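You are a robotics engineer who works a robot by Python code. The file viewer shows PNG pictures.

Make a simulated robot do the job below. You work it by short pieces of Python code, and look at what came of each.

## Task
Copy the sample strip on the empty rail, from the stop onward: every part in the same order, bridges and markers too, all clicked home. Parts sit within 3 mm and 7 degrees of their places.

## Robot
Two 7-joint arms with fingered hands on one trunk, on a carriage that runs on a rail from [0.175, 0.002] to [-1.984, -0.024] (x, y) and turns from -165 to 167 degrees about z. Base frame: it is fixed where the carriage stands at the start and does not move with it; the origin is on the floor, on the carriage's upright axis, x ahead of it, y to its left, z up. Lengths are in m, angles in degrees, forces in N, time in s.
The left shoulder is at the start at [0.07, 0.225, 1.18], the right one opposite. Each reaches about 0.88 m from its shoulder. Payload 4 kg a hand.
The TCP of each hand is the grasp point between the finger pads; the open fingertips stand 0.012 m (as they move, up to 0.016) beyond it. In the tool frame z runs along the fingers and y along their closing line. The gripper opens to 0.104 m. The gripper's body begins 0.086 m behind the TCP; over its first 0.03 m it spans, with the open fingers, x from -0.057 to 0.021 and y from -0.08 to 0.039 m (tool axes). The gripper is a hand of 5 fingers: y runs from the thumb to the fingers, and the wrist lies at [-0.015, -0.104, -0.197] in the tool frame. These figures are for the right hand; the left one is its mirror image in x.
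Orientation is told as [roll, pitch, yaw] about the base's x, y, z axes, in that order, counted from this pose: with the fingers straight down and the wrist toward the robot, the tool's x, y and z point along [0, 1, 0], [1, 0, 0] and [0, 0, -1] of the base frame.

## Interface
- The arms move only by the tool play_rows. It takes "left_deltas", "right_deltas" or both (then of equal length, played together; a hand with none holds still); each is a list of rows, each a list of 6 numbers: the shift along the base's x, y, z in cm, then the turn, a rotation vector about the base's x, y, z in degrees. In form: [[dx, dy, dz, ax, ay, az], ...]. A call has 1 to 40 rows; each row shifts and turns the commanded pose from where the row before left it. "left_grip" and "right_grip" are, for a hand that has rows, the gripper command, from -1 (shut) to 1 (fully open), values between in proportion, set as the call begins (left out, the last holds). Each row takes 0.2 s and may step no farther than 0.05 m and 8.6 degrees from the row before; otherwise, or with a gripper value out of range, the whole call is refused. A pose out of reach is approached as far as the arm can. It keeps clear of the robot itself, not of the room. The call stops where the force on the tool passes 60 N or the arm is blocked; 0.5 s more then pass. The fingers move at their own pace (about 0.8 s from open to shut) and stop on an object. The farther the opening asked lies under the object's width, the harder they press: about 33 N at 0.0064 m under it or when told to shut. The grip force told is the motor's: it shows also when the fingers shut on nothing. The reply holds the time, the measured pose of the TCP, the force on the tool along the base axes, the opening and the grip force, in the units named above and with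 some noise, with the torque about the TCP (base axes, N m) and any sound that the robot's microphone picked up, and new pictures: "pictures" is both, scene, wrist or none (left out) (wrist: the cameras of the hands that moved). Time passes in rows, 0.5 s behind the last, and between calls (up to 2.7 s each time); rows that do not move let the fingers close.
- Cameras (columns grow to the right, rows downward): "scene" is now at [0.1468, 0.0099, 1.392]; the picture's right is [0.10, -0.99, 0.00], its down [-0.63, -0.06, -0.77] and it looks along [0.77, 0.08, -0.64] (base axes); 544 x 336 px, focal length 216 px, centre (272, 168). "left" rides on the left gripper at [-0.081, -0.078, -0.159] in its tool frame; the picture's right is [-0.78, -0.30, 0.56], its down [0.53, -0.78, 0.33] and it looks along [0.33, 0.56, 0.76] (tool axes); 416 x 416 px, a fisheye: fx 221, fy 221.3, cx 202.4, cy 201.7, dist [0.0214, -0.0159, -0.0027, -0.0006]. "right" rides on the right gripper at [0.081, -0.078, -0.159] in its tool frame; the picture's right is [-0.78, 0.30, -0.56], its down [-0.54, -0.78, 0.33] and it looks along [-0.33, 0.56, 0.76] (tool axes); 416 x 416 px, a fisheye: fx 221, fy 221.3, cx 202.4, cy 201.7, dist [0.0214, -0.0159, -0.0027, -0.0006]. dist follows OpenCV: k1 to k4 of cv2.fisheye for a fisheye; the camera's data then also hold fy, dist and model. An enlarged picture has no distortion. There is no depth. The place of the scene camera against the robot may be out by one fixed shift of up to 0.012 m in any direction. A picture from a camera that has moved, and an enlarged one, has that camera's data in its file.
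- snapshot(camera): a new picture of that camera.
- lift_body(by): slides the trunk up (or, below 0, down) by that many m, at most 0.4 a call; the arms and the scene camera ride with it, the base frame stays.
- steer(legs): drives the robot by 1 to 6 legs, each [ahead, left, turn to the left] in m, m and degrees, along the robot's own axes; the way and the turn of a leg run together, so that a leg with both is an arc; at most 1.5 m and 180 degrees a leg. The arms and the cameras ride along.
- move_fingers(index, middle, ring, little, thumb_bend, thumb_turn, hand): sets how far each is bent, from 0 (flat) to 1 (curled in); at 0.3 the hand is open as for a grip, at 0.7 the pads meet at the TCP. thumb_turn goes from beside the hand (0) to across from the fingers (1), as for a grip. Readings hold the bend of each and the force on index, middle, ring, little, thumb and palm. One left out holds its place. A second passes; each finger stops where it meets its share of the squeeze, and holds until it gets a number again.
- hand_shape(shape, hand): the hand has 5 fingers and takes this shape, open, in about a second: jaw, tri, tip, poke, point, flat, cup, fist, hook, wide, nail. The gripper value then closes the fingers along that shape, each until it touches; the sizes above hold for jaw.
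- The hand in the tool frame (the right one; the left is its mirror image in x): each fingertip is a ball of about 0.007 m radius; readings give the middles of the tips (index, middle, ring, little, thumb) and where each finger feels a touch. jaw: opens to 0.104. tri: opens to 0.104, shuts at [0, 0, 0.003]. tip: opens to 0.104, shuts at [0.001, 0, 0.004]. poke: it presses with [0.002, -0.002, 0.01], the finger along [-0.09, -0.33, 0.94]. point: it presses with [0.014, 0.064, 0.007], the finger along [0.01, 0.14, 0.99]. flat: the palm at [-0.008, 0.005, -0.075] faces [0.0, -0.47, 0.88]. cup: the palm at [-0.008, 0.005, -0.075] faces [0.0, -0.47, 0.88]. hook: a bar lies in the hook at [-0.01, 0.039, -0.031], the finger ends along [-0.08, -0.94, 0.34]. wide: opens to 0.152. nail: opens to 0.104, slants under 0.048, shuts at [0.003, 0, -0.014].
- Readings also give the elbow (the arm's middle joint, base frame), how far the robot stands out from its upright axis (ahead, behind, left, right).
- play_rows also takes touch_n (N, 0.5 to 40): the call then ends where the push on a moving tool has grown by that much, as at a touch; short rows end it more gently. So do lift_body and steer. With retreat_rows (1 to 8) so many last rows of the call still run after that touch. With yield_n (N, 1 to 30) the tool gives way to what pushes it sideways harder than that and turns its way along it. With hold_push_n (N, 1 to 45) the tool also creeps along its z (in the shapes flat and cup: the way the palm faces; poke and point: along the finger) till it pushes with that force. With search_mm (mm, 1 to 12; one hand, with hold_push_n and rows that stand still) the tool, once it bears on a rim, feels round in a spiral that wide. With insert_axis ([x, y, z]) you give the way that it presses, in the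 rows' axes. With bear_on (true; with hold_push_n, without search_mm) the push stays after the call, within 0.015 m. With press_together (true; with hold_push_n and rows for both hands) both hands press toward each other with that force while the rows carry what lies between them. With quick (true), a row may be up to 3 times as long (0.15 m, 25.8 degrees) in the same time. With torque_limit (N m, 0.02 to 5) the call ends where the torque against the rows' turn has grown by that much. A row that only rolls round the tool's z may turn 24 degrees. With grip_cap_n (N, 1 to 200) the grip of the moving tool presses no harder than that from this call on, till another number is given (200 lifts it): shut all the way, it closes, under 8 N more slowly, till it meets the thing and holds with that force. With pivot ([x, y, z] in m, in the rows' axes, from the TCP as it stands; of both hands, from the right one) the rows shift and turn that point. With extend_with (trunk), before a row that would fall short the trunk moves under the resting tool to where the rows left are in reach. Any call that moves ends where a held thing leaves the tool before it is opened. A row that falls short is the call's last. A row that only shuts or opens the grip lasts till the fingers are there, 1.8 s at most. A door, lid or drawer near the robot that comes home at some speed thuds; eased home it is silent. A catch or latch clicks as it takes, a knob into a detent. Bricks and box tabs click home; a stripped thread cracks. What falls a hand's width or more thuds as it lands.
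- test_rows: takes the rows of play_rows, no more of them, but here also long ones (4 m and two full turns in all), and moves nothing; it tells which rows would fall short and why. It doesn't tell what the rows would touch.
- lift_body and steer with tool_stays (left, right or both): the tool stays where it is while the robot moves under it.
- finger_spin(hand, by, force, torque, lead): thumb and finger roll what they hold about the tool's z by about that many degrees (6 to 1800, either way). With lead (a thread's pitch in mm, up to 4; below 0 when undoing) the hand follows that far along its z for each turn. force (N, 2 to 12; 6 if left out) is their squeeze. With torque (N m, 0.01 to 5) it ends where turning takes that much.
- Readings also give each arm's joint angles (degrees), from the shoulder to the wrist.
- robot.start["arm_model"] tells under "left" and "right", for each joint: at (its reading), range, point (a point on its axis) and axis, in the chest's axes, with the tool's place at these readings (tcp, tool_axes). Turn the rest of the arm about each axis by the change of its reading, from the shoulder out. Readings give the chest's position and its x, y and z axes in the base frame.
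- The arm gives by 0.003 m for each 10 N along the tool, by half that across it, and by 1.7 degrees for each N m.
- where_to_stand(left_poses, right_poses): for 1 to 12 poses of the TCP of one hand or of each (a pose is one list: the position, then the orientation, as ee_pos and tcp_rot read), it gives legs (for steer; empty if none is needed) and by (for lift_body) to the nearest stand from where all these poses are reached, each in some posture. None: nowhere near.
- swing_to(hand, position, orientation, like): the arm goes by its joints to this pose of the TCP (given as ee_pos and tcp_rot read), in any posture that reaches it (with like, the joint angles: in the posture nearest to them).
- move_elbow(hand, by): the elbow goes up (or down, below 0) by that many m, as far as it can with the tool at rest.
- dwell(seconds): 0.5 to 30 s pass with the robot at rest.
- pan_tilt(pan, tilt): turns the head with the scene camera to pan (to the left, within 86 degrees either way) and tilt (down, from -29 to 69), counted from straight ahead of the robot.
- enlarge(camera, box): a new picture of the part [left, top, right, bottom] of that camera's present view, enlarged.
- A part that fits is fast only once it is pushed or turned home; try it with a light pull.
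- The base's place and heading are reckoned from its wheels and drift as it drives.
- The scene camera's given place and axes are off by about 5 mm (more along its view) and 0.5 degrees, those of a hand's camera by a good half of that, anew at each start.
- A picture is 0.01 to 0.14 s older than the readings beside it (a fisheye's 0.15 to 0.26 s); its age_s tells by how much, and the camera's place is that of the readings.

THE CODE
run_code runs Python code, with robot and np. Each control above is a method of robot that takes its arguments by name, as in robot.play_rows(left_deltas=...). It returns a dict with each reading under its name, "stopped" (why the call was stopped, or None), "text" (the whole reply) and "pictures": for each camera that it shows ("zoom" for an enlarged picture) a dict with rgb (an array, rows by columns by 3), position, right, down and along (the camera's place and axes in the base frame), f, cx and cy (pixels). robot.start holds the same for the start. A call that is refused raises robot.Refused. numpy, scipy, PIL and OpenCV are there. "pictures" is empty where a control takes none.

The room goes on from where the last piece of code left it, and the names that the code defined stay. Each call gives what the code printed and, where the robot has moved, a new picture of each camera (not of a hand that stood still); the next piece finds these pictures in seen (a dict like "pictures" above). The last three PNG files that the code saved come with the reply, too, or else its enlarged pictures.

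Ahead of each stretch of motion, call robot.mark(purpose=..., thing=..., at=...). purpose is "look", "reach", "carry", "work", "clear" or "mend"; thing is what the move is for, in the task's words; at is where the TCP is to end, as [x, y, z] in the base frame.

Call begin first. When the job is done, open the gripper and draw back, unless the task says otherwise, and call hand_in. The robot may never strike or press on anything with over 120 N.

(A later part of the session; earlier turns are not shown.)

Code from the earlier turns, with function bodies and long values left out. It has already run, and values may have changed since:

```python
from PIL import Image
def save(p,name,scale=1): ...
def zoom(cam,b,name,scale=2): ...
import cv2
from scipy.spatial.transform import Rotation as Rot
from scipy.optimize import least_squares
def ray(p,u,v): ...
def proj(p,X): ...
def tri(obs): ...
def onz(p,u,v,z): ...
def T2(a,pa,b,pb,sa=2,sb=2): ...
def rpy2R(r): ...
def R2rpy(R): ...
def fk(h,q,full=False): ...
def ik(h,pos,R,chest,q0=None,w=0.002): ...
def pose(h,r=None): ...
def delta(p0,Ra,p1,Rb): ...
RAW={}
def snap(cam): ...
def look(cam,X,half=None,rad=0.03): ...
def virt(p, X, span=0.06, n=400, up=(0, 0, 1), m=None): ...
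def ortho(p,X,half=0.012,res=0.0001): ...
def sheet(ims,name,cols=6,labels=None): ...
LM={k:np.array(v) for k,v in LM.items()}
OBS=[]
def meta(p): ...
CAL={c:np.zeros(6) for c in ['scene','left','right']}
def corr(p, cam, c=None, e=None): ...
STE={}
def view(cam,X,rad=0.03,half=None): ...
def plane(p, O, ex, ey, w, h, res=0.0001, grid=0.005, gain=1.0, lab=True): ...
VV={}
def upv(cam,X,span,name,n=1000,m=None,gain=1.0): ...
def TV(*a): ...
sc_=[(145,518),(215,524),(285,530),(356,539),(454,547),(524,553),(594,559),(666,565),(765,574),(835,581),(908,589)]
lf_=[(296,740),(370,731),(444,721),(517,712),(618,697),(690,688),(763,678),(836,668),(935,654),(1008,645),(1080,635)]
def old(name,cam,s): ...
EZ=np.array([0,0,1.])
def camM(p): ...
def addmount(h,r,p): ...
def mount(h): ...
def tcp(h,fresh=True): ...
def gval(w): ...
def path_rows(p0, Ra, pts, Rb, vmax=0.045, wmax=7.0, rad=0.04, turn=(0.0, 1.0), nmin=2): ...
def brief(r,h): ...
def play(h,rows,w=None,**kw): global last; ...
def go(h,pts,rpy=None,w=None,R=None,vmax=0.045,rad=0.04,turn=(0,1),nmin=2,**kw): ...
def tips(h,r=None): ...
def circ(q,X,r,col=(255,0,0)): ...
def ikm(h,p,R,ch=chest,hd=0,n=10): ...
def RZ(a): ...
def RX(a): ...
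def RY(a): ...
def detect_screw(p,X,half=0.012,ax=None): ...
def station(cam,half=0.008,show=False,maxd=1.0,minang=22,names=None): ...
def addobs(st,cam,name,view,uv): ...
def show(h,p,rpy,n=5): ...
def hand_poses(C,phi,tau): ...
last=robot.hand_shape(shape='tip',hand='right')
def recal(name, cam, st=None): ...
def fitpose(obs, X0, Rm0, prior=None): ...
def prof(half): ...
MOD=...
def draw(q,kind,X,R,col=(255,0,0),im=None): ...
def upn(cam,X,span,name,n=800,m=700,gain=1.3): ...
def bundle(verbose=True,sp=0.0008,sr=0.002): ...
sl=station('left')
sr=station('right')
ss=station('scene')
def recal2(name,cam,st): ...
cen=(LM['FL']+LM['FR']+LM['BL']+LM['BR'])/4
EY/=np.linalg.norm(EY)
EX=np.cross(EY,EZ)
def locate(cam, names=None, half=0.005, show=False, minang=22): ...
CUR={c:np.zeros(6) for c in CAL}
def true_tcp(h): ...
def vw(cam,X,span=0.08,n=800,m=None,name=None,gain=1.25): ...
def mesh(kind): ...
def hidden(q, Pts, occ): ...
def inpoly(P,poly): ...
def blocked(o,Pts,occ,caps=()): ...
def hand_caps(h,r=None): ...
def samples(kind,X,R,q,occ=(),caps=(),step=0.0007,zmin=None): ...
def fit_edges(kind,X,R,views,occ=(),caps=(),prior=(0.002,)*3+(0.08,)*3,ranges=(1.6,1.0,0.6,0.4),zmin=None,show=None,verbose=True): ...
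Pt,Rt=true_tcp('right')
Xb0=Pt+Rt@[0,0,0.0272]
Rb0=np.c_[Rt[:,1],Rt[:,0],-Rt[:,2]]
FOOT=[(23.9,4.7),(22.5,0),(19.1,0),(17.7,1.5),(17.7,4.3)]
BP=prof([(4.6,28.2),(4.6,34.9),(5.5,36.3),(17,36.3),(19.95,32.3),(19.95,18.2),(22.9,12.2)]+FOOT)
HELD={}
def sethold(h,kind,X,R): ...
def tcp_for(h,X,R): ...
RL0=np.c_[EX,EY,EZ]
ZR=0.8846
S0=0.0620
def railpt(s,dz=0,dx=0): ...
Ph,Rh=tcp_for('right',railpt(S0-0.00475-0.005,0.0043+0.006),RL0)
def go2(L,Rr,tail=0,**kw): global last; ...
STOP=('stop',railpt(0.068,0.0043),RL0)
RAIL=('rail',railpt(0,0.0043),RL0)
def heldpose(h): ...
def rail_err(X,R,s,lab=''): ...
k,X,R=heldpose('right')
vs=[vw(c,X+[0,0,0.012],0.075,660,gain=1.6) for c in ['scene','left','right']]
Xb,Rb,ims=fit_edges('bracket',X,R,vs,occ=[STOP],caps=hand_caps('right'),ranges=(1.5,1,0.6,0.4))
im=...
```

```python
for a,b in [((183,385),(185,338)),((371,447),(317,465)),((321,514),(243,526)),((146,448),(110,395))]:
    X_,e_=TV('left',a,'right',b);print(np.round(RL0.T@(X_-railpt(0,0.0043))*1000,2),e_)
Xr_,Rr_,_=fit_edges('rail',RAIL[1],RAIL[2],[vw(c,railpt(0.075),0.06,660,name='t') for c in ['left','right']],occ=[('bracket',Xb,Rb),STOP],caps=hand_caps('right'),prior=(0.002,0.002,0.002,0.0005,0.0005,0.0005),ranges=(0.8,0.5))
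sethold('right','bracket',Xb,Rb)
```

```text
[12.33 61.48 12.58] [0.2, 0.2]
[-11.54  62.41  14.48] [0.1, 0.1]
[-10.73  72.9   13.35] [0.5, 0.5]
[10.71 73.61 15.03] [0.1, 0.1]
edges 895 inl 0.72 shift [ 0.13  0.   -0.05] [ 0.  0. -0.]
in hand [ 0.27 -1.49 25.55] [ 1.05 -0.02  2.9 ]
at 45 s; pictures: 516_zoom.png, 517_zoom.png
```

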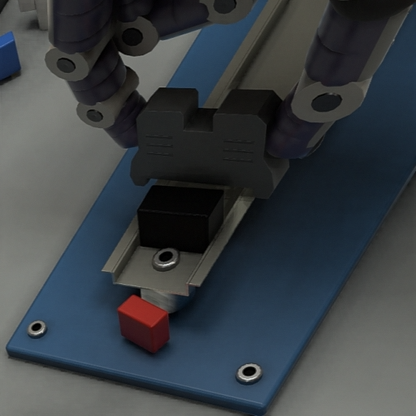

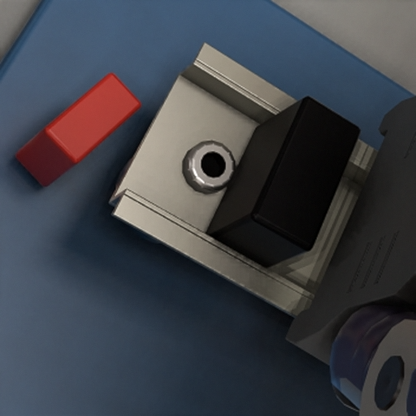

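```python
MOD['stop']=(prof([(11.5,14.2),(11.5,-6)]),12.0)
def nudge(h,X,R,n=3,tail=2,**kw):
    # move the held part to the pose X,R, by the difference from where it truly is
    Pt,Rt=true_tcp(h);Pn,Rn=tcp_for(h,X,R)
    rows=path_rows(Pt,Rt,[Pn],Rn,vmax=0.01,nmin=n)+[[0]*6]*tail
    return play(h,rows,**kw)
def measure(h,s,cams=('scene','left','right'),occ=(),name='ov.png',ranges=(1.2,0.8,0.5,0.4),gain=1.5,pred=None):
    for c in cams: locate(c,names=NEAR if c!='scene' else None)
    k,X,R=heldpose(h) if pred is None else pred
    vs=[vw(c,X+[0,0,0.014],0.075,600,gain=gain) for c in cams]
    X,R,ims=fit_edges(k,X,R,vs,occ=list(occ),caps=hand_caps(h),ranges=ranges)
    sheet(ims,name,3);d=rail_err(X,R,s,'fit');return X,R
NEAR=['FL','FR','BL','BR','RS','LRn','LRf','LLn','RLn','RLf','BLn','BLf','SFL','SFR','SBL','SBR']
sB=S0-0.00495
robot.mark(purpose='carry',thing='first end bracket',at=list(map(float,tcp_for('right',railpt(sB),RL0)[0])))
nudge('right',railpt(sB-0.0004,0.0053,0.0001),RL0)
Xb,Rb=measure('right',sB,occ=[STOP]);sethold('right','bracket',Xb,Rb)
```

```text
right t 46.3 stop None tcp [0.7049 0.163  0.9113] rpy [-0.15 -1.24  3.36] F [0.1, -0.5, 0.3] T [-0.01, 0.0, 0.01] open 0.0325 gf 20.0 ff [18.5, 0.0, 0.1, 0.0, 18.5, 0.1]
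   >> right_touch: [[0.0005, 0.0195, 0.0039], -, -, -, [-0.0007, -0.0207, 0.0025]]
   >> right joints allow a turn about the tool's z of: [40.0, -60.0]
scene located ['FL', 'FR', 'BL', 'BR', 'RS', 'LRn', 'LRf', 'LLn', 'RLn', 'RLf', 'SBL', 'SBR'] [-0.  0.  0.] [-0.01  0.    0.  ] res max 0.2
left located ['FL', 'BL', 'LRn', 'LRf', 'LLn', 'SFL', 'SFR', 'SBL'] [-0.2  0.3  0.2] [-0.09 -0.09  0.1 ] res max 0.2
right located ['FL', 'FR', 'BL', 'BR', 'RS', 'LRn', 'LRf', 'RLn', 'SFL', 'SBL'] [-0.4  0.1 -1.4] [-0.04 -0.1   0.08] res max 0.1
edges 640 inl 0.86 shift [-0.21 -0.75  0.22] [-0.51 -0.2   1.86]
fit vs place: x 0.51 y -1.11 z 4.51 mm; rot [-0.68 -0.49  1.75]
in hand [-0.47 -1.73 25.32] [ 0.86 -0.51  1.03]
at 46 s; pictures: scene, right, ov.png
```

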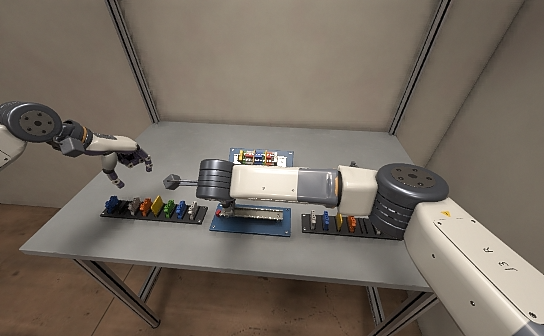

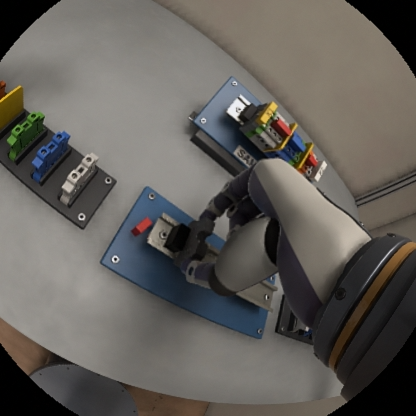

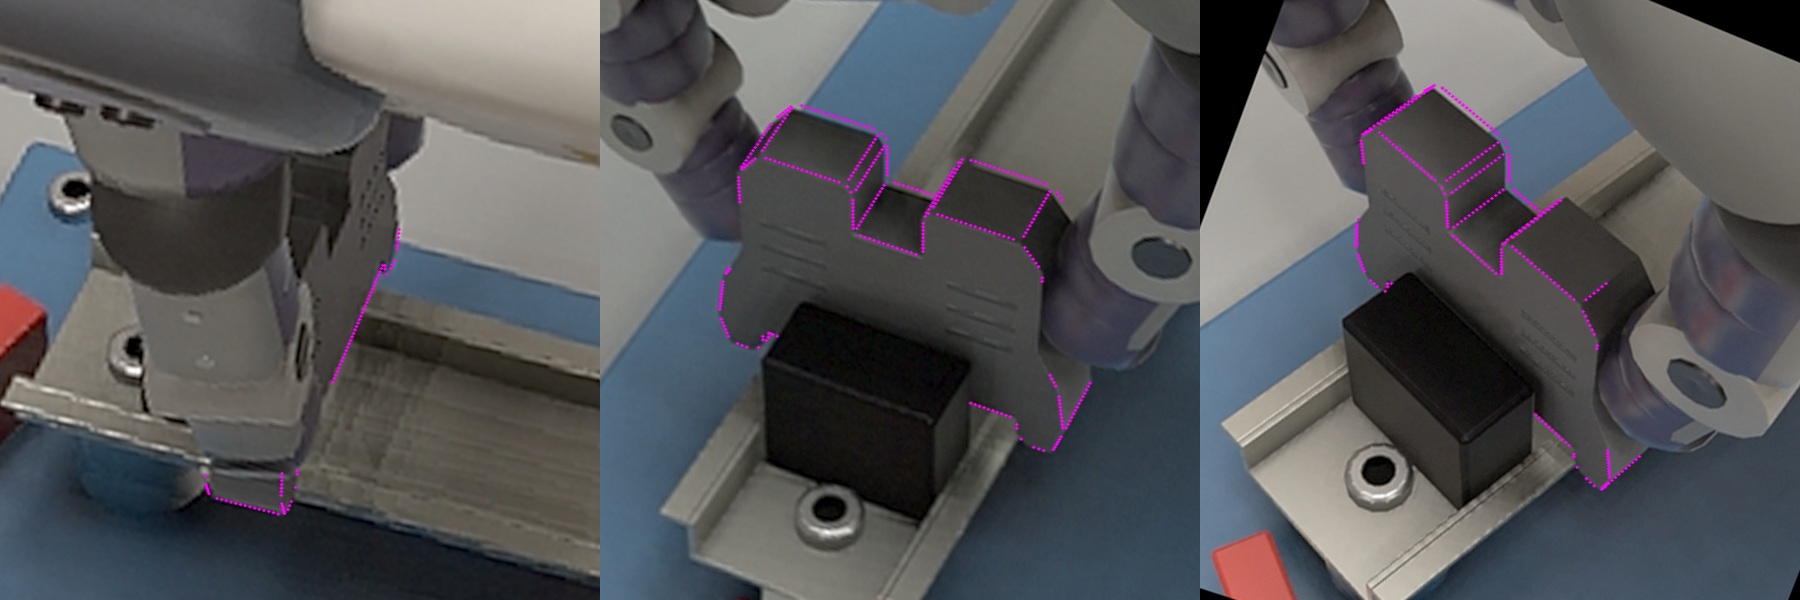

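```python
robot.mark(purpose='work',thing='first end bracket, pressed onto the rail',at=list(map(float,tcp_for('right',railpt(sB),RL0)[0])))
rows=[[-0.02,0.06,-0.02,0.2,0.2,-0.7],[-0.02,0.06,-0.04,0.2,0.2,-0.7]]+[[0,0,-0.08,0,0,0]]*8
play('right',rows,touch_n=6)
Xb,Rb=measure('right',sB,occ=[STOP])
```

```text
right t 48.7 stop None tcp [0.7039 0.1652 0.9066] rpy [ 0.65 -0.72  1.95] F [0.4, -3.8, 3.7] T [-0.03, 0.01, -0.02] open 0.0324 gf 20.7 ff [18.8, 0.1, 0.1, 0.1, 18.7, 0.1]
   >> right_touch: [[-0.001, 0.0183, 0.0046], -, -, -, [-0.0007, -0.0215, 0.0034]]
   >> right joints allow a turn about the tool's z of: [40.0, -60.0]
   >> heard: snap
scene located ['FL', 'FR', 'BR', 'RS', 'LRn', 'LRf', 'LLn', 'RLn', 'RLf', 'SBL', 'SBR'] [-0.  -0.1  0. ] [-0.01  0.    0.  ] res max 0.21
left located ['FL', 'BL', 'LRn', 'LRf', 'LLn', 'SFL', 'SFR', 'SBL'] [-1.6  0.  -0.6] [-0.05 -0.1   0.04] res max 0.15
right located ['FL', 'FR', 'BL', 'BR', 'RS', 'LRn', 'LRf', 'RLn', 'SFL', 'SBL'] [-0.4 -1.1 -0.7] [-0.05 -0.17  0.11] res max 0.23
edges 635 inl 0.84 shift [ 0.   -0.5   0.19] [ 0.02  0.11 -0.35]
fit vs place: x -0.28 y -0.33 z 0.77 mm; rot [0.11 0.09 0.04]
at 49 s; pictures: scene, right, ov.png
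```

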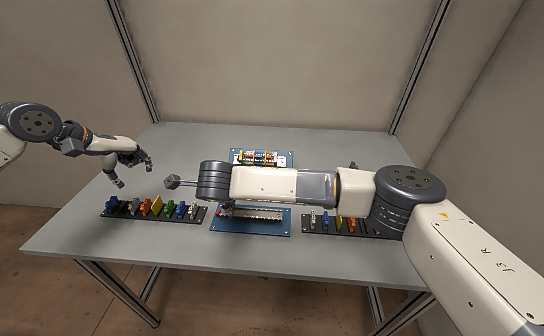

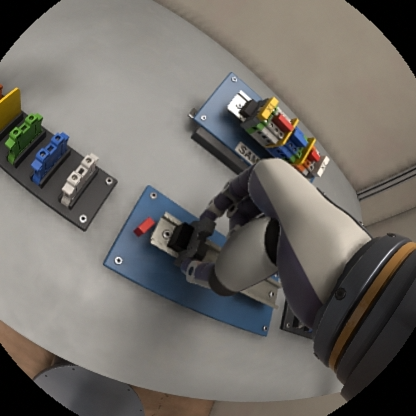

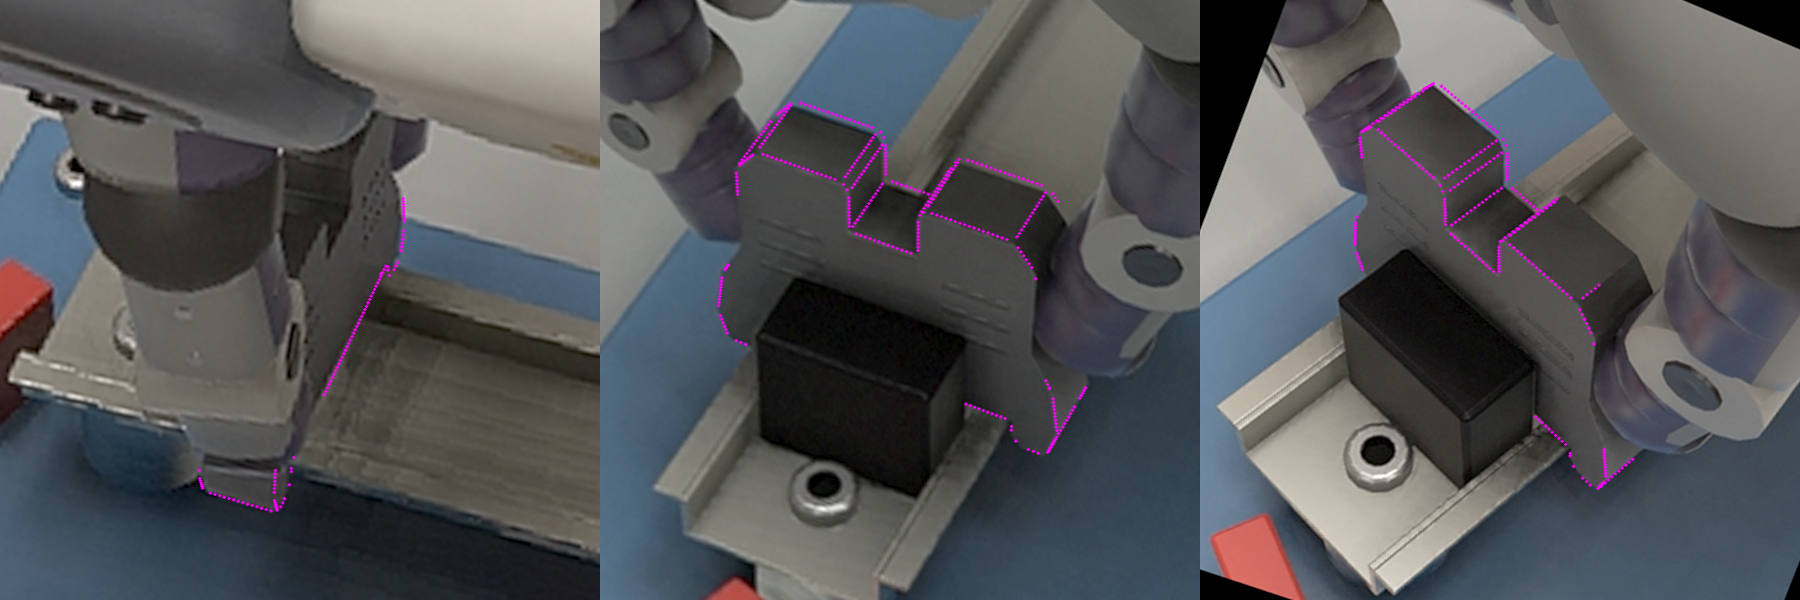

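```python
play('right',[[0,0,-0.06,0,0,0]]*5,touch_n=9)
Xb,Rb=measure('right',sB,occ=[STOP])
play('right',[[0,-0.01,0.1,0,0,0]]*5+[[0]*6]*2)
Xb2,Rb2=measure('right',sB,occ=[STOP],pred=('bracket',Xb,Rb))
```

```text
right t 50.2 stop None tcp [0.7043 0.1652 0.9061] rpy [ 0.72 -0.8   1.96] F [-0.2, -3.4, 8.7] T [-0.01, -0.01, -0.01] open 0.0324 gf 20.3 ff [18.8, 0.0, 0.0, 0.0, 20.0, 0.0]
   >> right_touch: [[-0.0012, 0.0183, 0.0042], -, -, -, [-0.0013, -0.0202, 0.0032]]
   >> right joints allow a turn about the tool's z of: [40.0, -60.0]
scene located ['FL', 'FR', 'BR', 'RS', 'LRn', 'LRf', 'LLn', 'RLn', 'RLf', 'SBL', 'SBR'] [-0. -0. -0.] [-0.01  0.    0.  ] res max 0.18
left located ['FL', 'BL', 'LRn', 'LRf', 'LLn', 'SFL', 'SFR', 'SBL'] [ 0.6  1.  -1. ] [-0.07 -0.06  0.09] res max 0.09
right located ['FL', 'FR', 'BL', 'BR', 'RS', 'LRn', 'LRf', 'RLn', 'SFL', 'SBL'] [-0.4 -1.  -0.6] [-0.06 -0.15  0.11] res max 0.23
edges 645 inl 0.80 shift [-0.28 -0.43  0.69] [ 0.14  0.13 -0.17]
fit vs place: x -0.26 y -0.21 z 0.85 mm; rot [0.29 0.05 0.23]
right t 51.6 stop None tcp [0.7042 0.1646 0.9069] rpy [ 0.64 -0.64  2.02] F [0.7, -0.4, 0.5] T [0.01, -0.03, -0.01] open 0.0322 gf 20.1 ff [19.1, 0.0, 0.0, 0.0, 18.6, 0.0]
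   >> right_touch: [[-0.0002, 0.0184, 0.0041], -, -, -, [-0.0009, -0.0213, 0.0026]]
   >> right joints allow a turn about the tool's z of: [40.0, -60.0]
scene located ['FL', 'FR', 'BR', 'RS', 'LRn', 'LLn', 'RLn', 'RLf', 'SBL', 'SBR'] [-0.  0.  0.] [-0.01  0.   -0.  ] res max 0.2
left located ['FL', 'BL', 'LRn', 'LRf', 'LLn', 'SFL', 'SFR', 'SBL'] [-1.  -0.1  0.9] [-0.04 -0.15  0.03] res max 0.19
right located ['FL', 'FR', 'BL', 'BR', 'RS', 'LRn', 'LRf', 'RLn', 'SFL', 'SBL'] [-0.3 -1.1 -0.8] [-0.04 -0.16  0.12] res max 0.21
edges 643 inl 0.83 shift [-0.1   0.02  0.01] [ 0.03  0.04 -0.18]
fit vs place: x -0.36 y -0.19 z 0.86 mm; rot [0.32 0.09 0.05]
at 52 s; pictures: scene, ov.png
```

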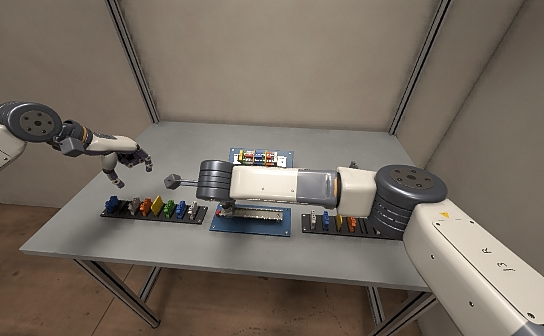

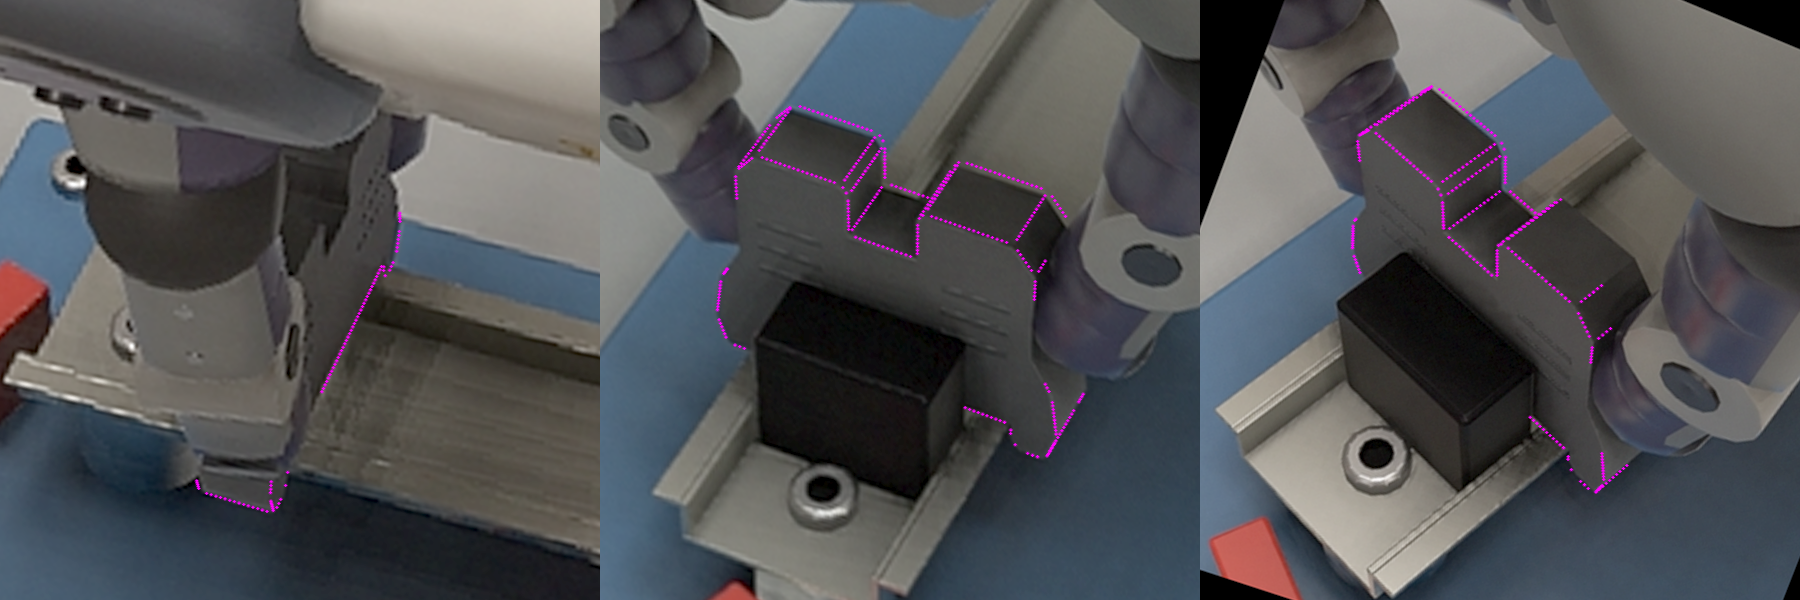

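```python
play('right',[[0,0,0.09,0,0,0]]*3+[[0]*6]*2)
Xb2,Rb2=measure('right',sB,occ=[STOP],pred=('bracket',Xb,Rb))
```

```text
right t 52.7 stop None tcp [0.7049 0.1636 0.909 ] rpy [ 0.58 -0.76  2.02] F [-0.7, -2.2, 0.0] T [-0.02, 0.04, 0.01] open 0.0322 gf 20.2 ff [18.0, 0.2, 0.0, 0.0, 18.3, 0.0]
   >> right_touch: [[0.0001, 0.019, 0.0036], -, -, -, [-0.0015, -0.0202, 0.0034]]
   >> right joints allow a turn about the tool's z of: [40.0, -60.0]
scene located ['FL', 'FR', 'BR', 'RS', 'LRn', 'LRf', 'LLn', 'RLn', 'RLf', 'SBL', 'SBR'] [0. 0. 0.] [-0.  0. -0.] res max 0.23
left located ['FL', 'BL', 'LRn', 'LRf', 'LLn', 'SFL', 'SFR', 'SBL'] [-0.9  0.1  0.8] [-0.04 -0.14  0.03] res max 0.19
right located ['FL', 'FR', 'BL', 'BR', 'RS', 'LRn', 'LRf', 'RLn', 'SFL', 'SBL'] [-0.3 -0.  -2.1] [-0.06 -0.03  0.09] res max 0.18
edges 641 inl 0.85 shift [-0.05 -0.06  0.13] [-0.34 -0.11 -0.24]
fit vs place: x -0.31 y -0.27 z 0.97 mm; rot [-0.04 -0.07 -0.  ]
at 53 s; pictures: scene, ov.png
```

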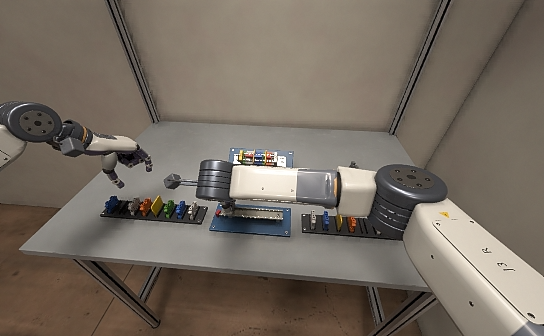

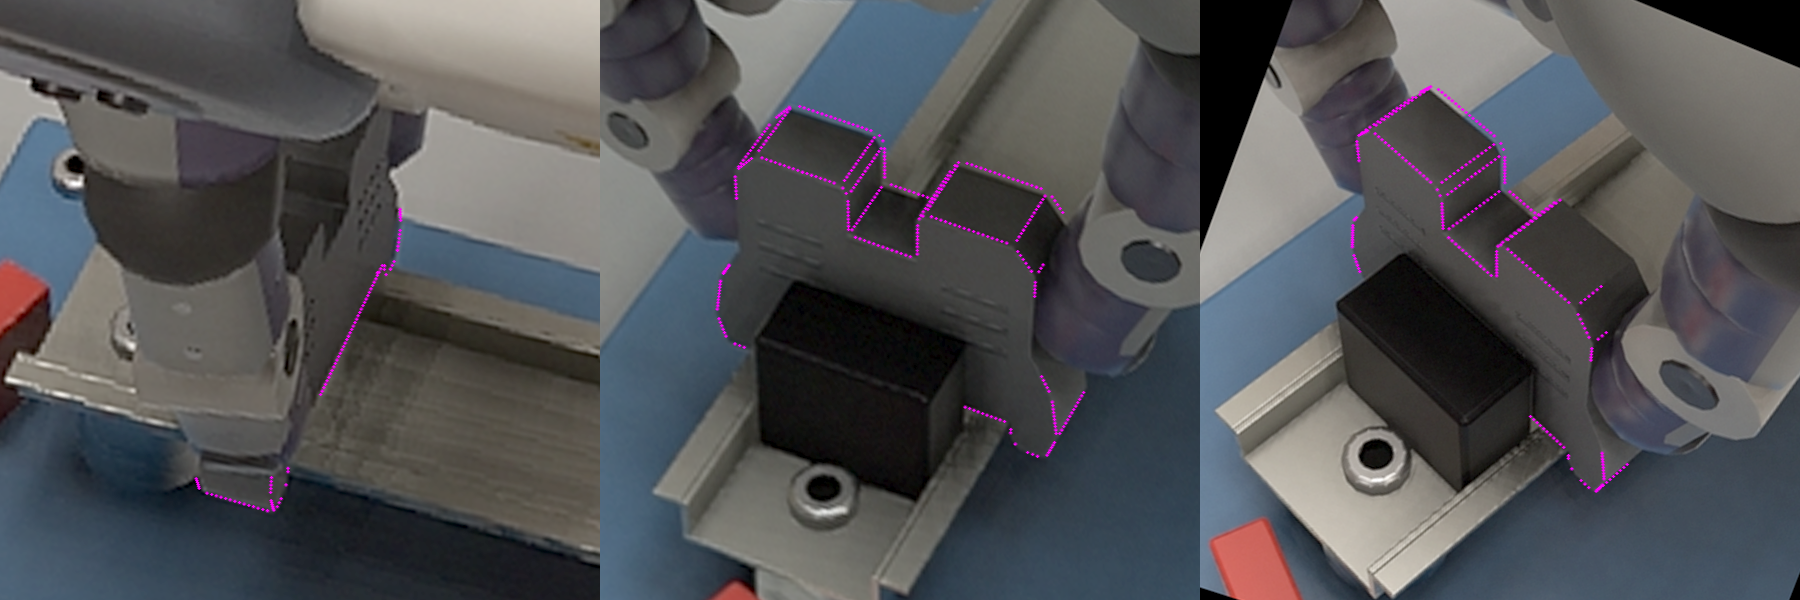

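```python
play('right',[[0,0,0.1,0,0,0]]*3+[[0]*6]*2,touch_n=4)
Xb2,Rb2=measure('right',sB,occ=[STOP],pred=('bracket',Xb,Rb));print(true_tcp('right')[0],last['right_ee_pos'])
```

```text
right t 53.9 stop None tcp [0.7059 0.1647 0.9134] rpy [ 0.6  -0.8   2.13] F [-0.8, -1.6, 0.6] T [0.01, 0.0, 0.04] open 0.0318 gf 20.1 ff [18.9, 0.1, 0.1, 0.1, 19.1, 0.0]
   >> right_touch: [[-0.0006, 0.019, 0.0045], -, -, -, [-0.0005, -0.0206, 0.0031]]
   >> right joints allow a turn about the tool's z of: [40.0, -60.0]
   >> heard: pop
scene located ['FL', 'FR', 'BR', 'RS', 'LRn', 'LRf', 'LLn', 'RLn', 'RLf', 'SBL', 'SBR'] [ 0.   0.1 -0. ] [-0.01  0.    0.  ] res max 0.24
left located ['FL', 'BL', 'LRn', 'LRf', 'LLn', 'SFL', 'SFR', 'SBL'] [-1.5  0.1  1.2] [-0.04 -0.17  0.04] res max 0.21
right located ['FL', 'FR', 'BL', 'BR', 'RS', 'LRn', 'LRf', 'RLn', 'SFL', 'SBL'] [-1.3 -0.5 -1.3] [ 0.05 -0.13  0.03] res max 0.13
edges 675 inl 0.92 shift [-0.15  0.32  0.37] [ 1.68 -0.39 -0.42]
fit vs place: x -0.41 y 0.11 z 1.21 mm; rot [ 1.98 -0.34 -0.19]
[0.705  0.1644 0.9122] [0.7057, 0.1649, 0.9132]
at 54 s; pictures: scene, right, ov.png
```

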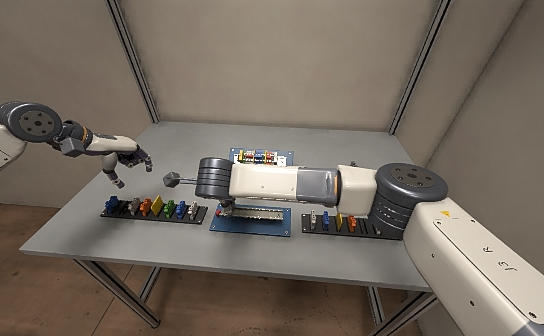

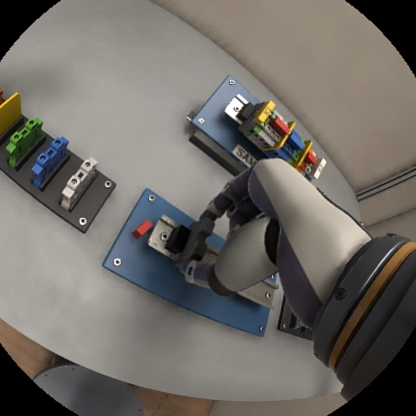

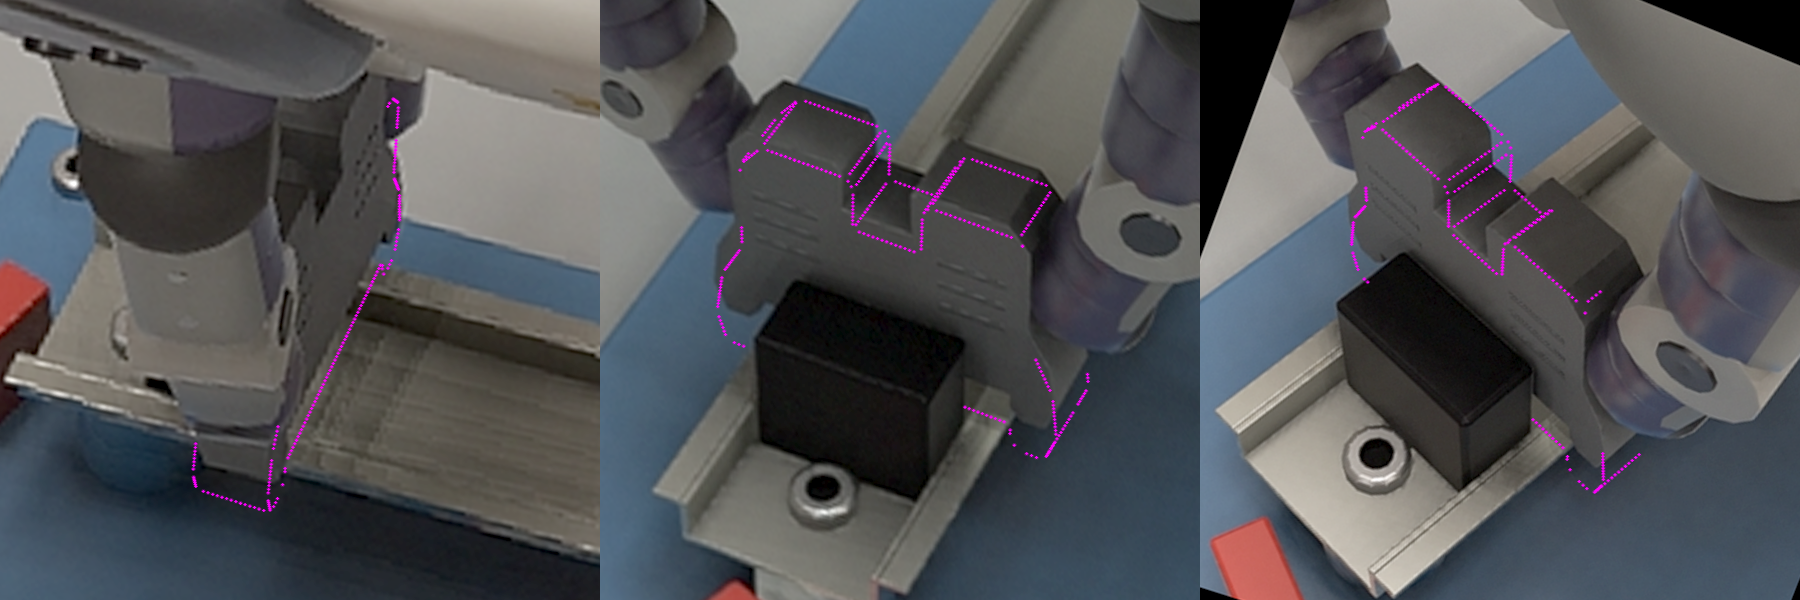

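```python
scen=(LM['SFL']+LM['SFR']+LM['SBL']+LM['SBR'])/4
sy=LM['SFL']+LM['SBL']-LM['SFR']-LM['SBR'];sy/=np.linalg.norm(sy);sx=LM['SBL']+LM['SBR']-LM['SFL']-LM['SFR'];sx-=sy*(sx@sy);sx/=np.linalg.norm(sx);RS0=np.c_[sx,sy,np.cross(sx,sy)]
def spt(s,dz=0): return scen+RS0@[0,s,ZR-0.0043-cen[2]+dz]
vs=[vw(c,spt(0.057,0.015),0.08,660,gain=1.5) for c in ['left','right']]
SSTOP=('stop',spt(0.068,0.0043),RS0)
X_,R_,ims=fit_edges('bracket',spt(sB,0.0004),RS0,vs,occ=[SSTOP],prior=(0.002,)*3+(0.002,)*3,ranges=(1.2,0.8,0.5))
print(RS0.T@(X_-spt(sB))*1000)
for q,im in zip(vs,ims):
    for o in (SSTOP,('rail',spt(0,0.0043),RS0)):
        M,D=samples(*o,q,occ=[('bracket',X_,R_),SSTOP],step=0.0012)
        for u in proj(q,o[1]+M@o[2].T): cv2.circle(im,tuple(np.round((u-0.5)*8).astype(int)),8,(0,255,0),-1,cv2.LINE_AA,3)
sheet(ims,'ov.png',2)
P_=np.array([TV('s_scene',a,'s_left',b)[0] for a,b in zip(sc_,lf_)]);print(np.round((P_-spt(0))@RS0*1000,2))
```

```text
edges 763 inl 0.76 shift [-0.3  -0.44  0.13] [-0.04  0.01 -0.1 ]
[-0.2985 -0.4437  0.5273]
[[-10.25  47.64  37.  ]
 [-10.32  38.81  37.35]
 [-10.32  29.99  37.58]
 [-10.4   21.18  36.84]
 [-10.24   8.97  36.78]
 [-10.29   0.26  37.09]
 [-10.31  -8.51  37.52]
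 [-10.28 -17.41  37.68]
 [-10.19 -29.59  37.5 ]
 [-10.38 -38.33  38.2 ]
 [-10.37 -47.28  37.79]]
at 54 s; pictures: ov.png
```

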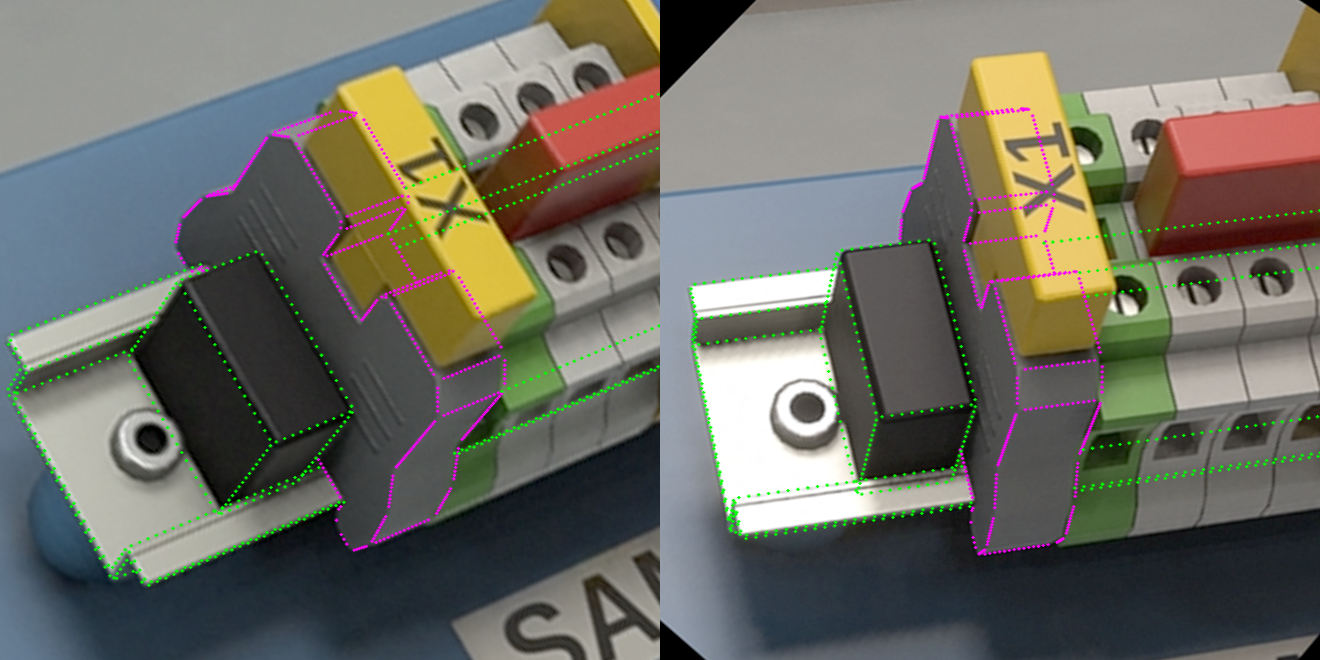

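```python
MOD['bracket']=(BP,9.6);sB=0.0570
PLACE=[('bracket',57.0),('block',47.6),('block',38.8),('block',30.0),('block',21.2),('plate',15.1),('block',9.0),('block',0.2),('block',-8.6),('block',-17.4),('plate',-23.5),('block',-29.6),('block',-38.4),('block',-47.2),('bracket',-56.6)]
Xb,Rb=measure('right',sB,occ=[STOP],ranges=(2,1.2,0.8,0.5));sethold('right','bracket',Xb,Rb)
robot.mark(purpose='mend',thing='first end bracket, pressed home again',at=list(map(float,tcp_for('right',railpt(sB),RL0)[0])))
d,a=rail_err(Xb,Rb,sB)
rows=[[(-0.2-d[0])/20,(0.1-d[1])/20,-0.08,0,0,0]]*2+[[0,0,-0.1,0,0,0]]*16
play('right',rows,touch_n=16)
Xb,Rb=measure('right',sB,occ=[STOP],pred=('bracket',railpt(sB,0.0007),RL0))
```

```text
scene located ['FL', 'FR', 'BR', 'RS', 'LRn', 'LRf', 'LLn', 'RLn', 'RLf', 'SBL', 'SBR'] [ 0.   0.1 -0. ] [-0.01  0.    0.  ] res max 0.24
left located ['FL', 'BL', 'LRn', 'LRf', 'LLn', 'SFL', 'SFR', 'SBL'] [-1.5  0.1  1.2] [-0.04 -0.17  0.04] res max 0.21
right located ['FL', 'FR', 'BL', 'BR', 'RS', 'LRn', 'LRf', 'RLn', 'SFL', 'SBL'] [-1.3 -0.5 -1.3] [ 0.04 -0.13  0.03] res max 0.13
edges 654 inl 0.69 shift [-0.4  -1.17 -0.08] [-3.56 -0.25 -0.73]
fit vs place: x 0.04 y -0.62 z 6.48 mm; rot [-3.41 -0.31 -0.24]
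in hand [-1.64 -2.15 25.38] [ 0.64 -4.07  1.74]
 vs place: x 0.04 y -0.62 z 6.48 mm; rot [-3.41 -0.31 -0.24]
right t 57.9 stop stopped in row 18 (right hand): the force on the tool changed by as much as was asked; the commanded pose now lies on the row's line, as far along as the tool got tcp [0.705  0.1646 0.9069] rpy [ 0.55 -0.76  2.11] F [0.3, -2.3, 4.0] T [0.0, 0.01, 0.0] open 0.0314 gf 20.0 ff [19.3, 0.0, 0.1, 0.1, 19.1, 0.0]
   >> right_touch: [[-0.0005, 0.0193, 0.0038], -, -, -, [-0.0016, -0.0215, 0.0039]]
   >> right joints allow a turn about the tool's z of: [40.0, -60.0]
   >> heard: snap
   >> stopped in row 18 (right hand): the force on the tool changed by as much as was asked; the commanded pose now lies on the row's line, as far along as the tool got
scene located ['FL', 'FR', 'BR', 'RS', 'LRn', 'LRf', 'LLn', 'RLn', 'RLf', 'SBL', 'SBR'] [ 0.1  0.1 -0.2] [-0.01  0.    0.  ] res max 0.2
left located ['FL', 'BL', 'LRn', 'LRf', 'LLn', 'SFL', 'SFR', 'SBL'] [-1.2  0.3 -2.3] [-0.13 -0.17 -0.01] res max 0.16
right located ['FL', 'FR', 'BL', 'BR', 'RS', 'LRn', 'LRf', 'RLn', 'SFL', 'SBL'] [-0.6 -0.3 -1.4] [-0.01 -0.07  0.03] res max 0.1
edges 631 inl 0.80 shift [-0.21 -0.16  0.06] [ 0.02  0.06 -0.12]
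fit vs place: x -0.21 y -0.16 z 0.76 mm; rot [ 0.02  0.06 -0.12]
at 58 s; pictures: scene, right, ov.png
```

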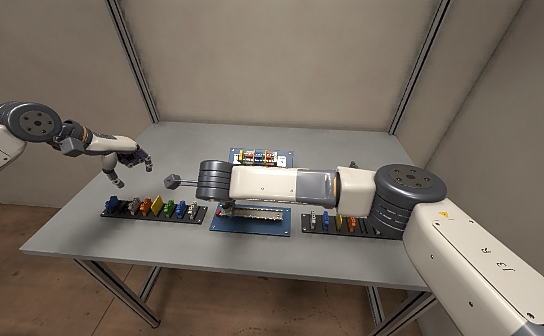

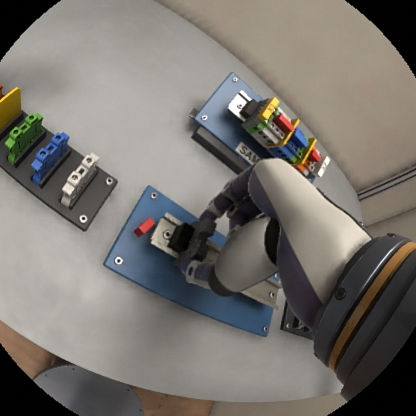

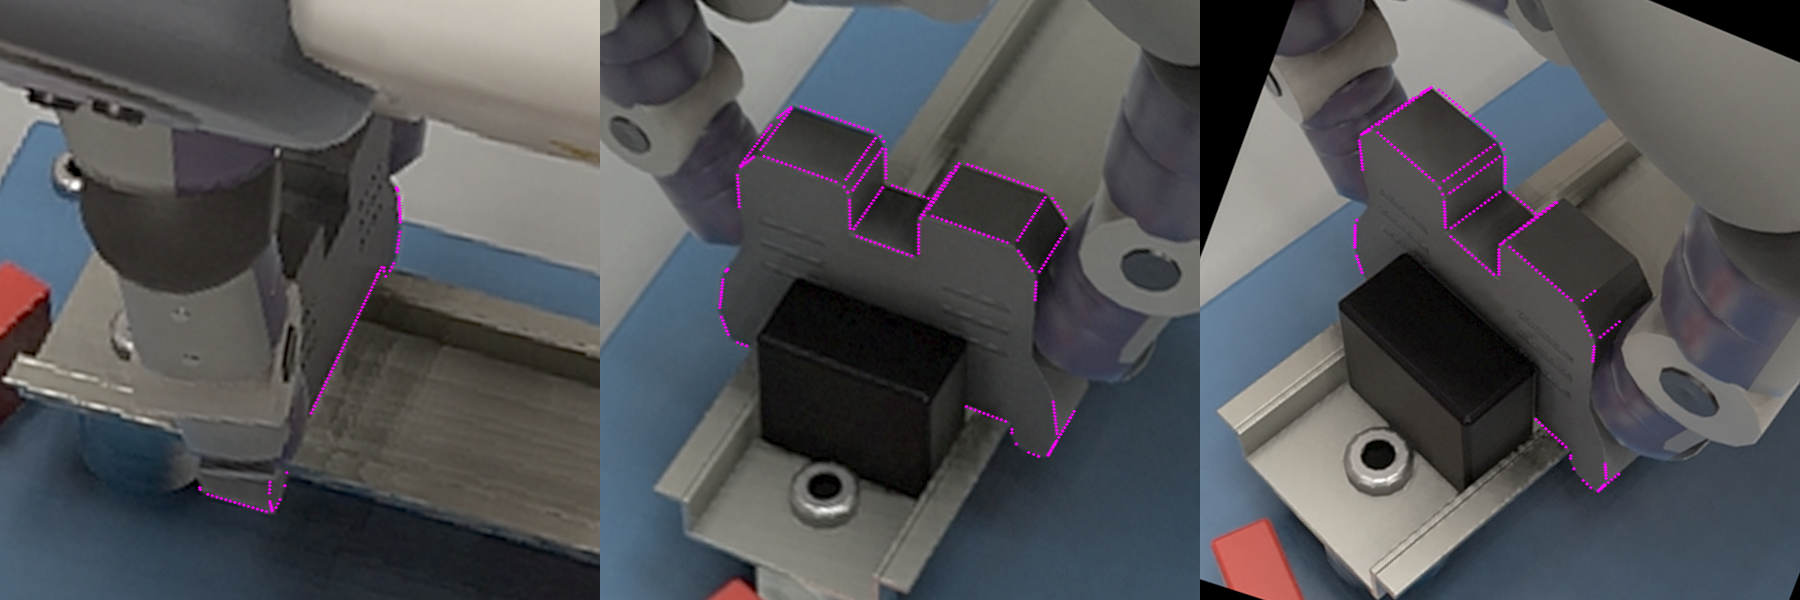

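```python
DONE=[STOP,('bracket',Xb,Rb)]
G={}
for n,a in dict(grey_n=('lr_scene',(747,510),'lr_left',(661,653)),grey_f=('lr_scene',(851,407),'lr_left',(803,545)),green_n=('lr_scene',(253,239),'lr_left',(276,196)),green_f=('lr_scene',(362,147),'lr_left',(413,99))).items():
    G[n]=TV(*a)[0];print(n,G[n],RL0.T@(G[n]-cen)*1000)
print([(n,np.round(RL0.T@(LM[n]-cen)*1000,1)) for n in ['LRn','LRf','LLn','RLn','RLf','RRn']])
ZP=0.8575
Xg=(G['grey_n']+G['grey_f'])/2;Xg[2]=ZP
vs=[vw(c,Xg+[0,0,0.022],0.07,660,gain=1.2) for c in ['scene','left','right']]
X_,R_,ims=fit_edges('block',Xg,RL0,vs,prior=(0.002,)*3+(0.01,0.003,0.01),zmin=0.012,show='ov.png');print(X_,RL0.T@(X_-cen)*1000)
im=plane(vs[2],X_+R_@[0,-0.00435,0.022],R_[:,0],R_[:,2],0.056,0.044,res=0.00005,grid=0.002);Image.fromarray(im).save('prof.png')
```

```text
grey_n [0.6913 0.2807 0.8955] [-10.5697 174.2898  35.6632]
grey_f [0.7121 0.2812 0.8951] [ 10.223  174.5273  35.2673]
green_n [0.6906 0.3527 0.8955] [-10.4852 246.3022  35.6755]
green_f [0.7111 0.353  0.8952] [  9.9623 246.3556  35.3786]
[('LRn', array([-24. , 152.3,  -0. ])), ('LRf', array([ 24. , 152.3,  -0. ])), ('LLn', array([-24.2, 448.3,   0. ])), ('RLn', array([ -24.1, -155.3,   -0. ])), ('RLf', array([  24. , -155.4,    0. ])), ('RRn', array([ -23.7, -416.9,   -0.8]))]
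edges 845 inl 0.84 shift [ 0.19 -0.05 -1.41] [-0.06 -0.14  0.02]
[0.7019 0.2809 0.8561] [  0.018  174.3543  -3.7092]
at 58 s; pictures: ov.png, prof.png
```

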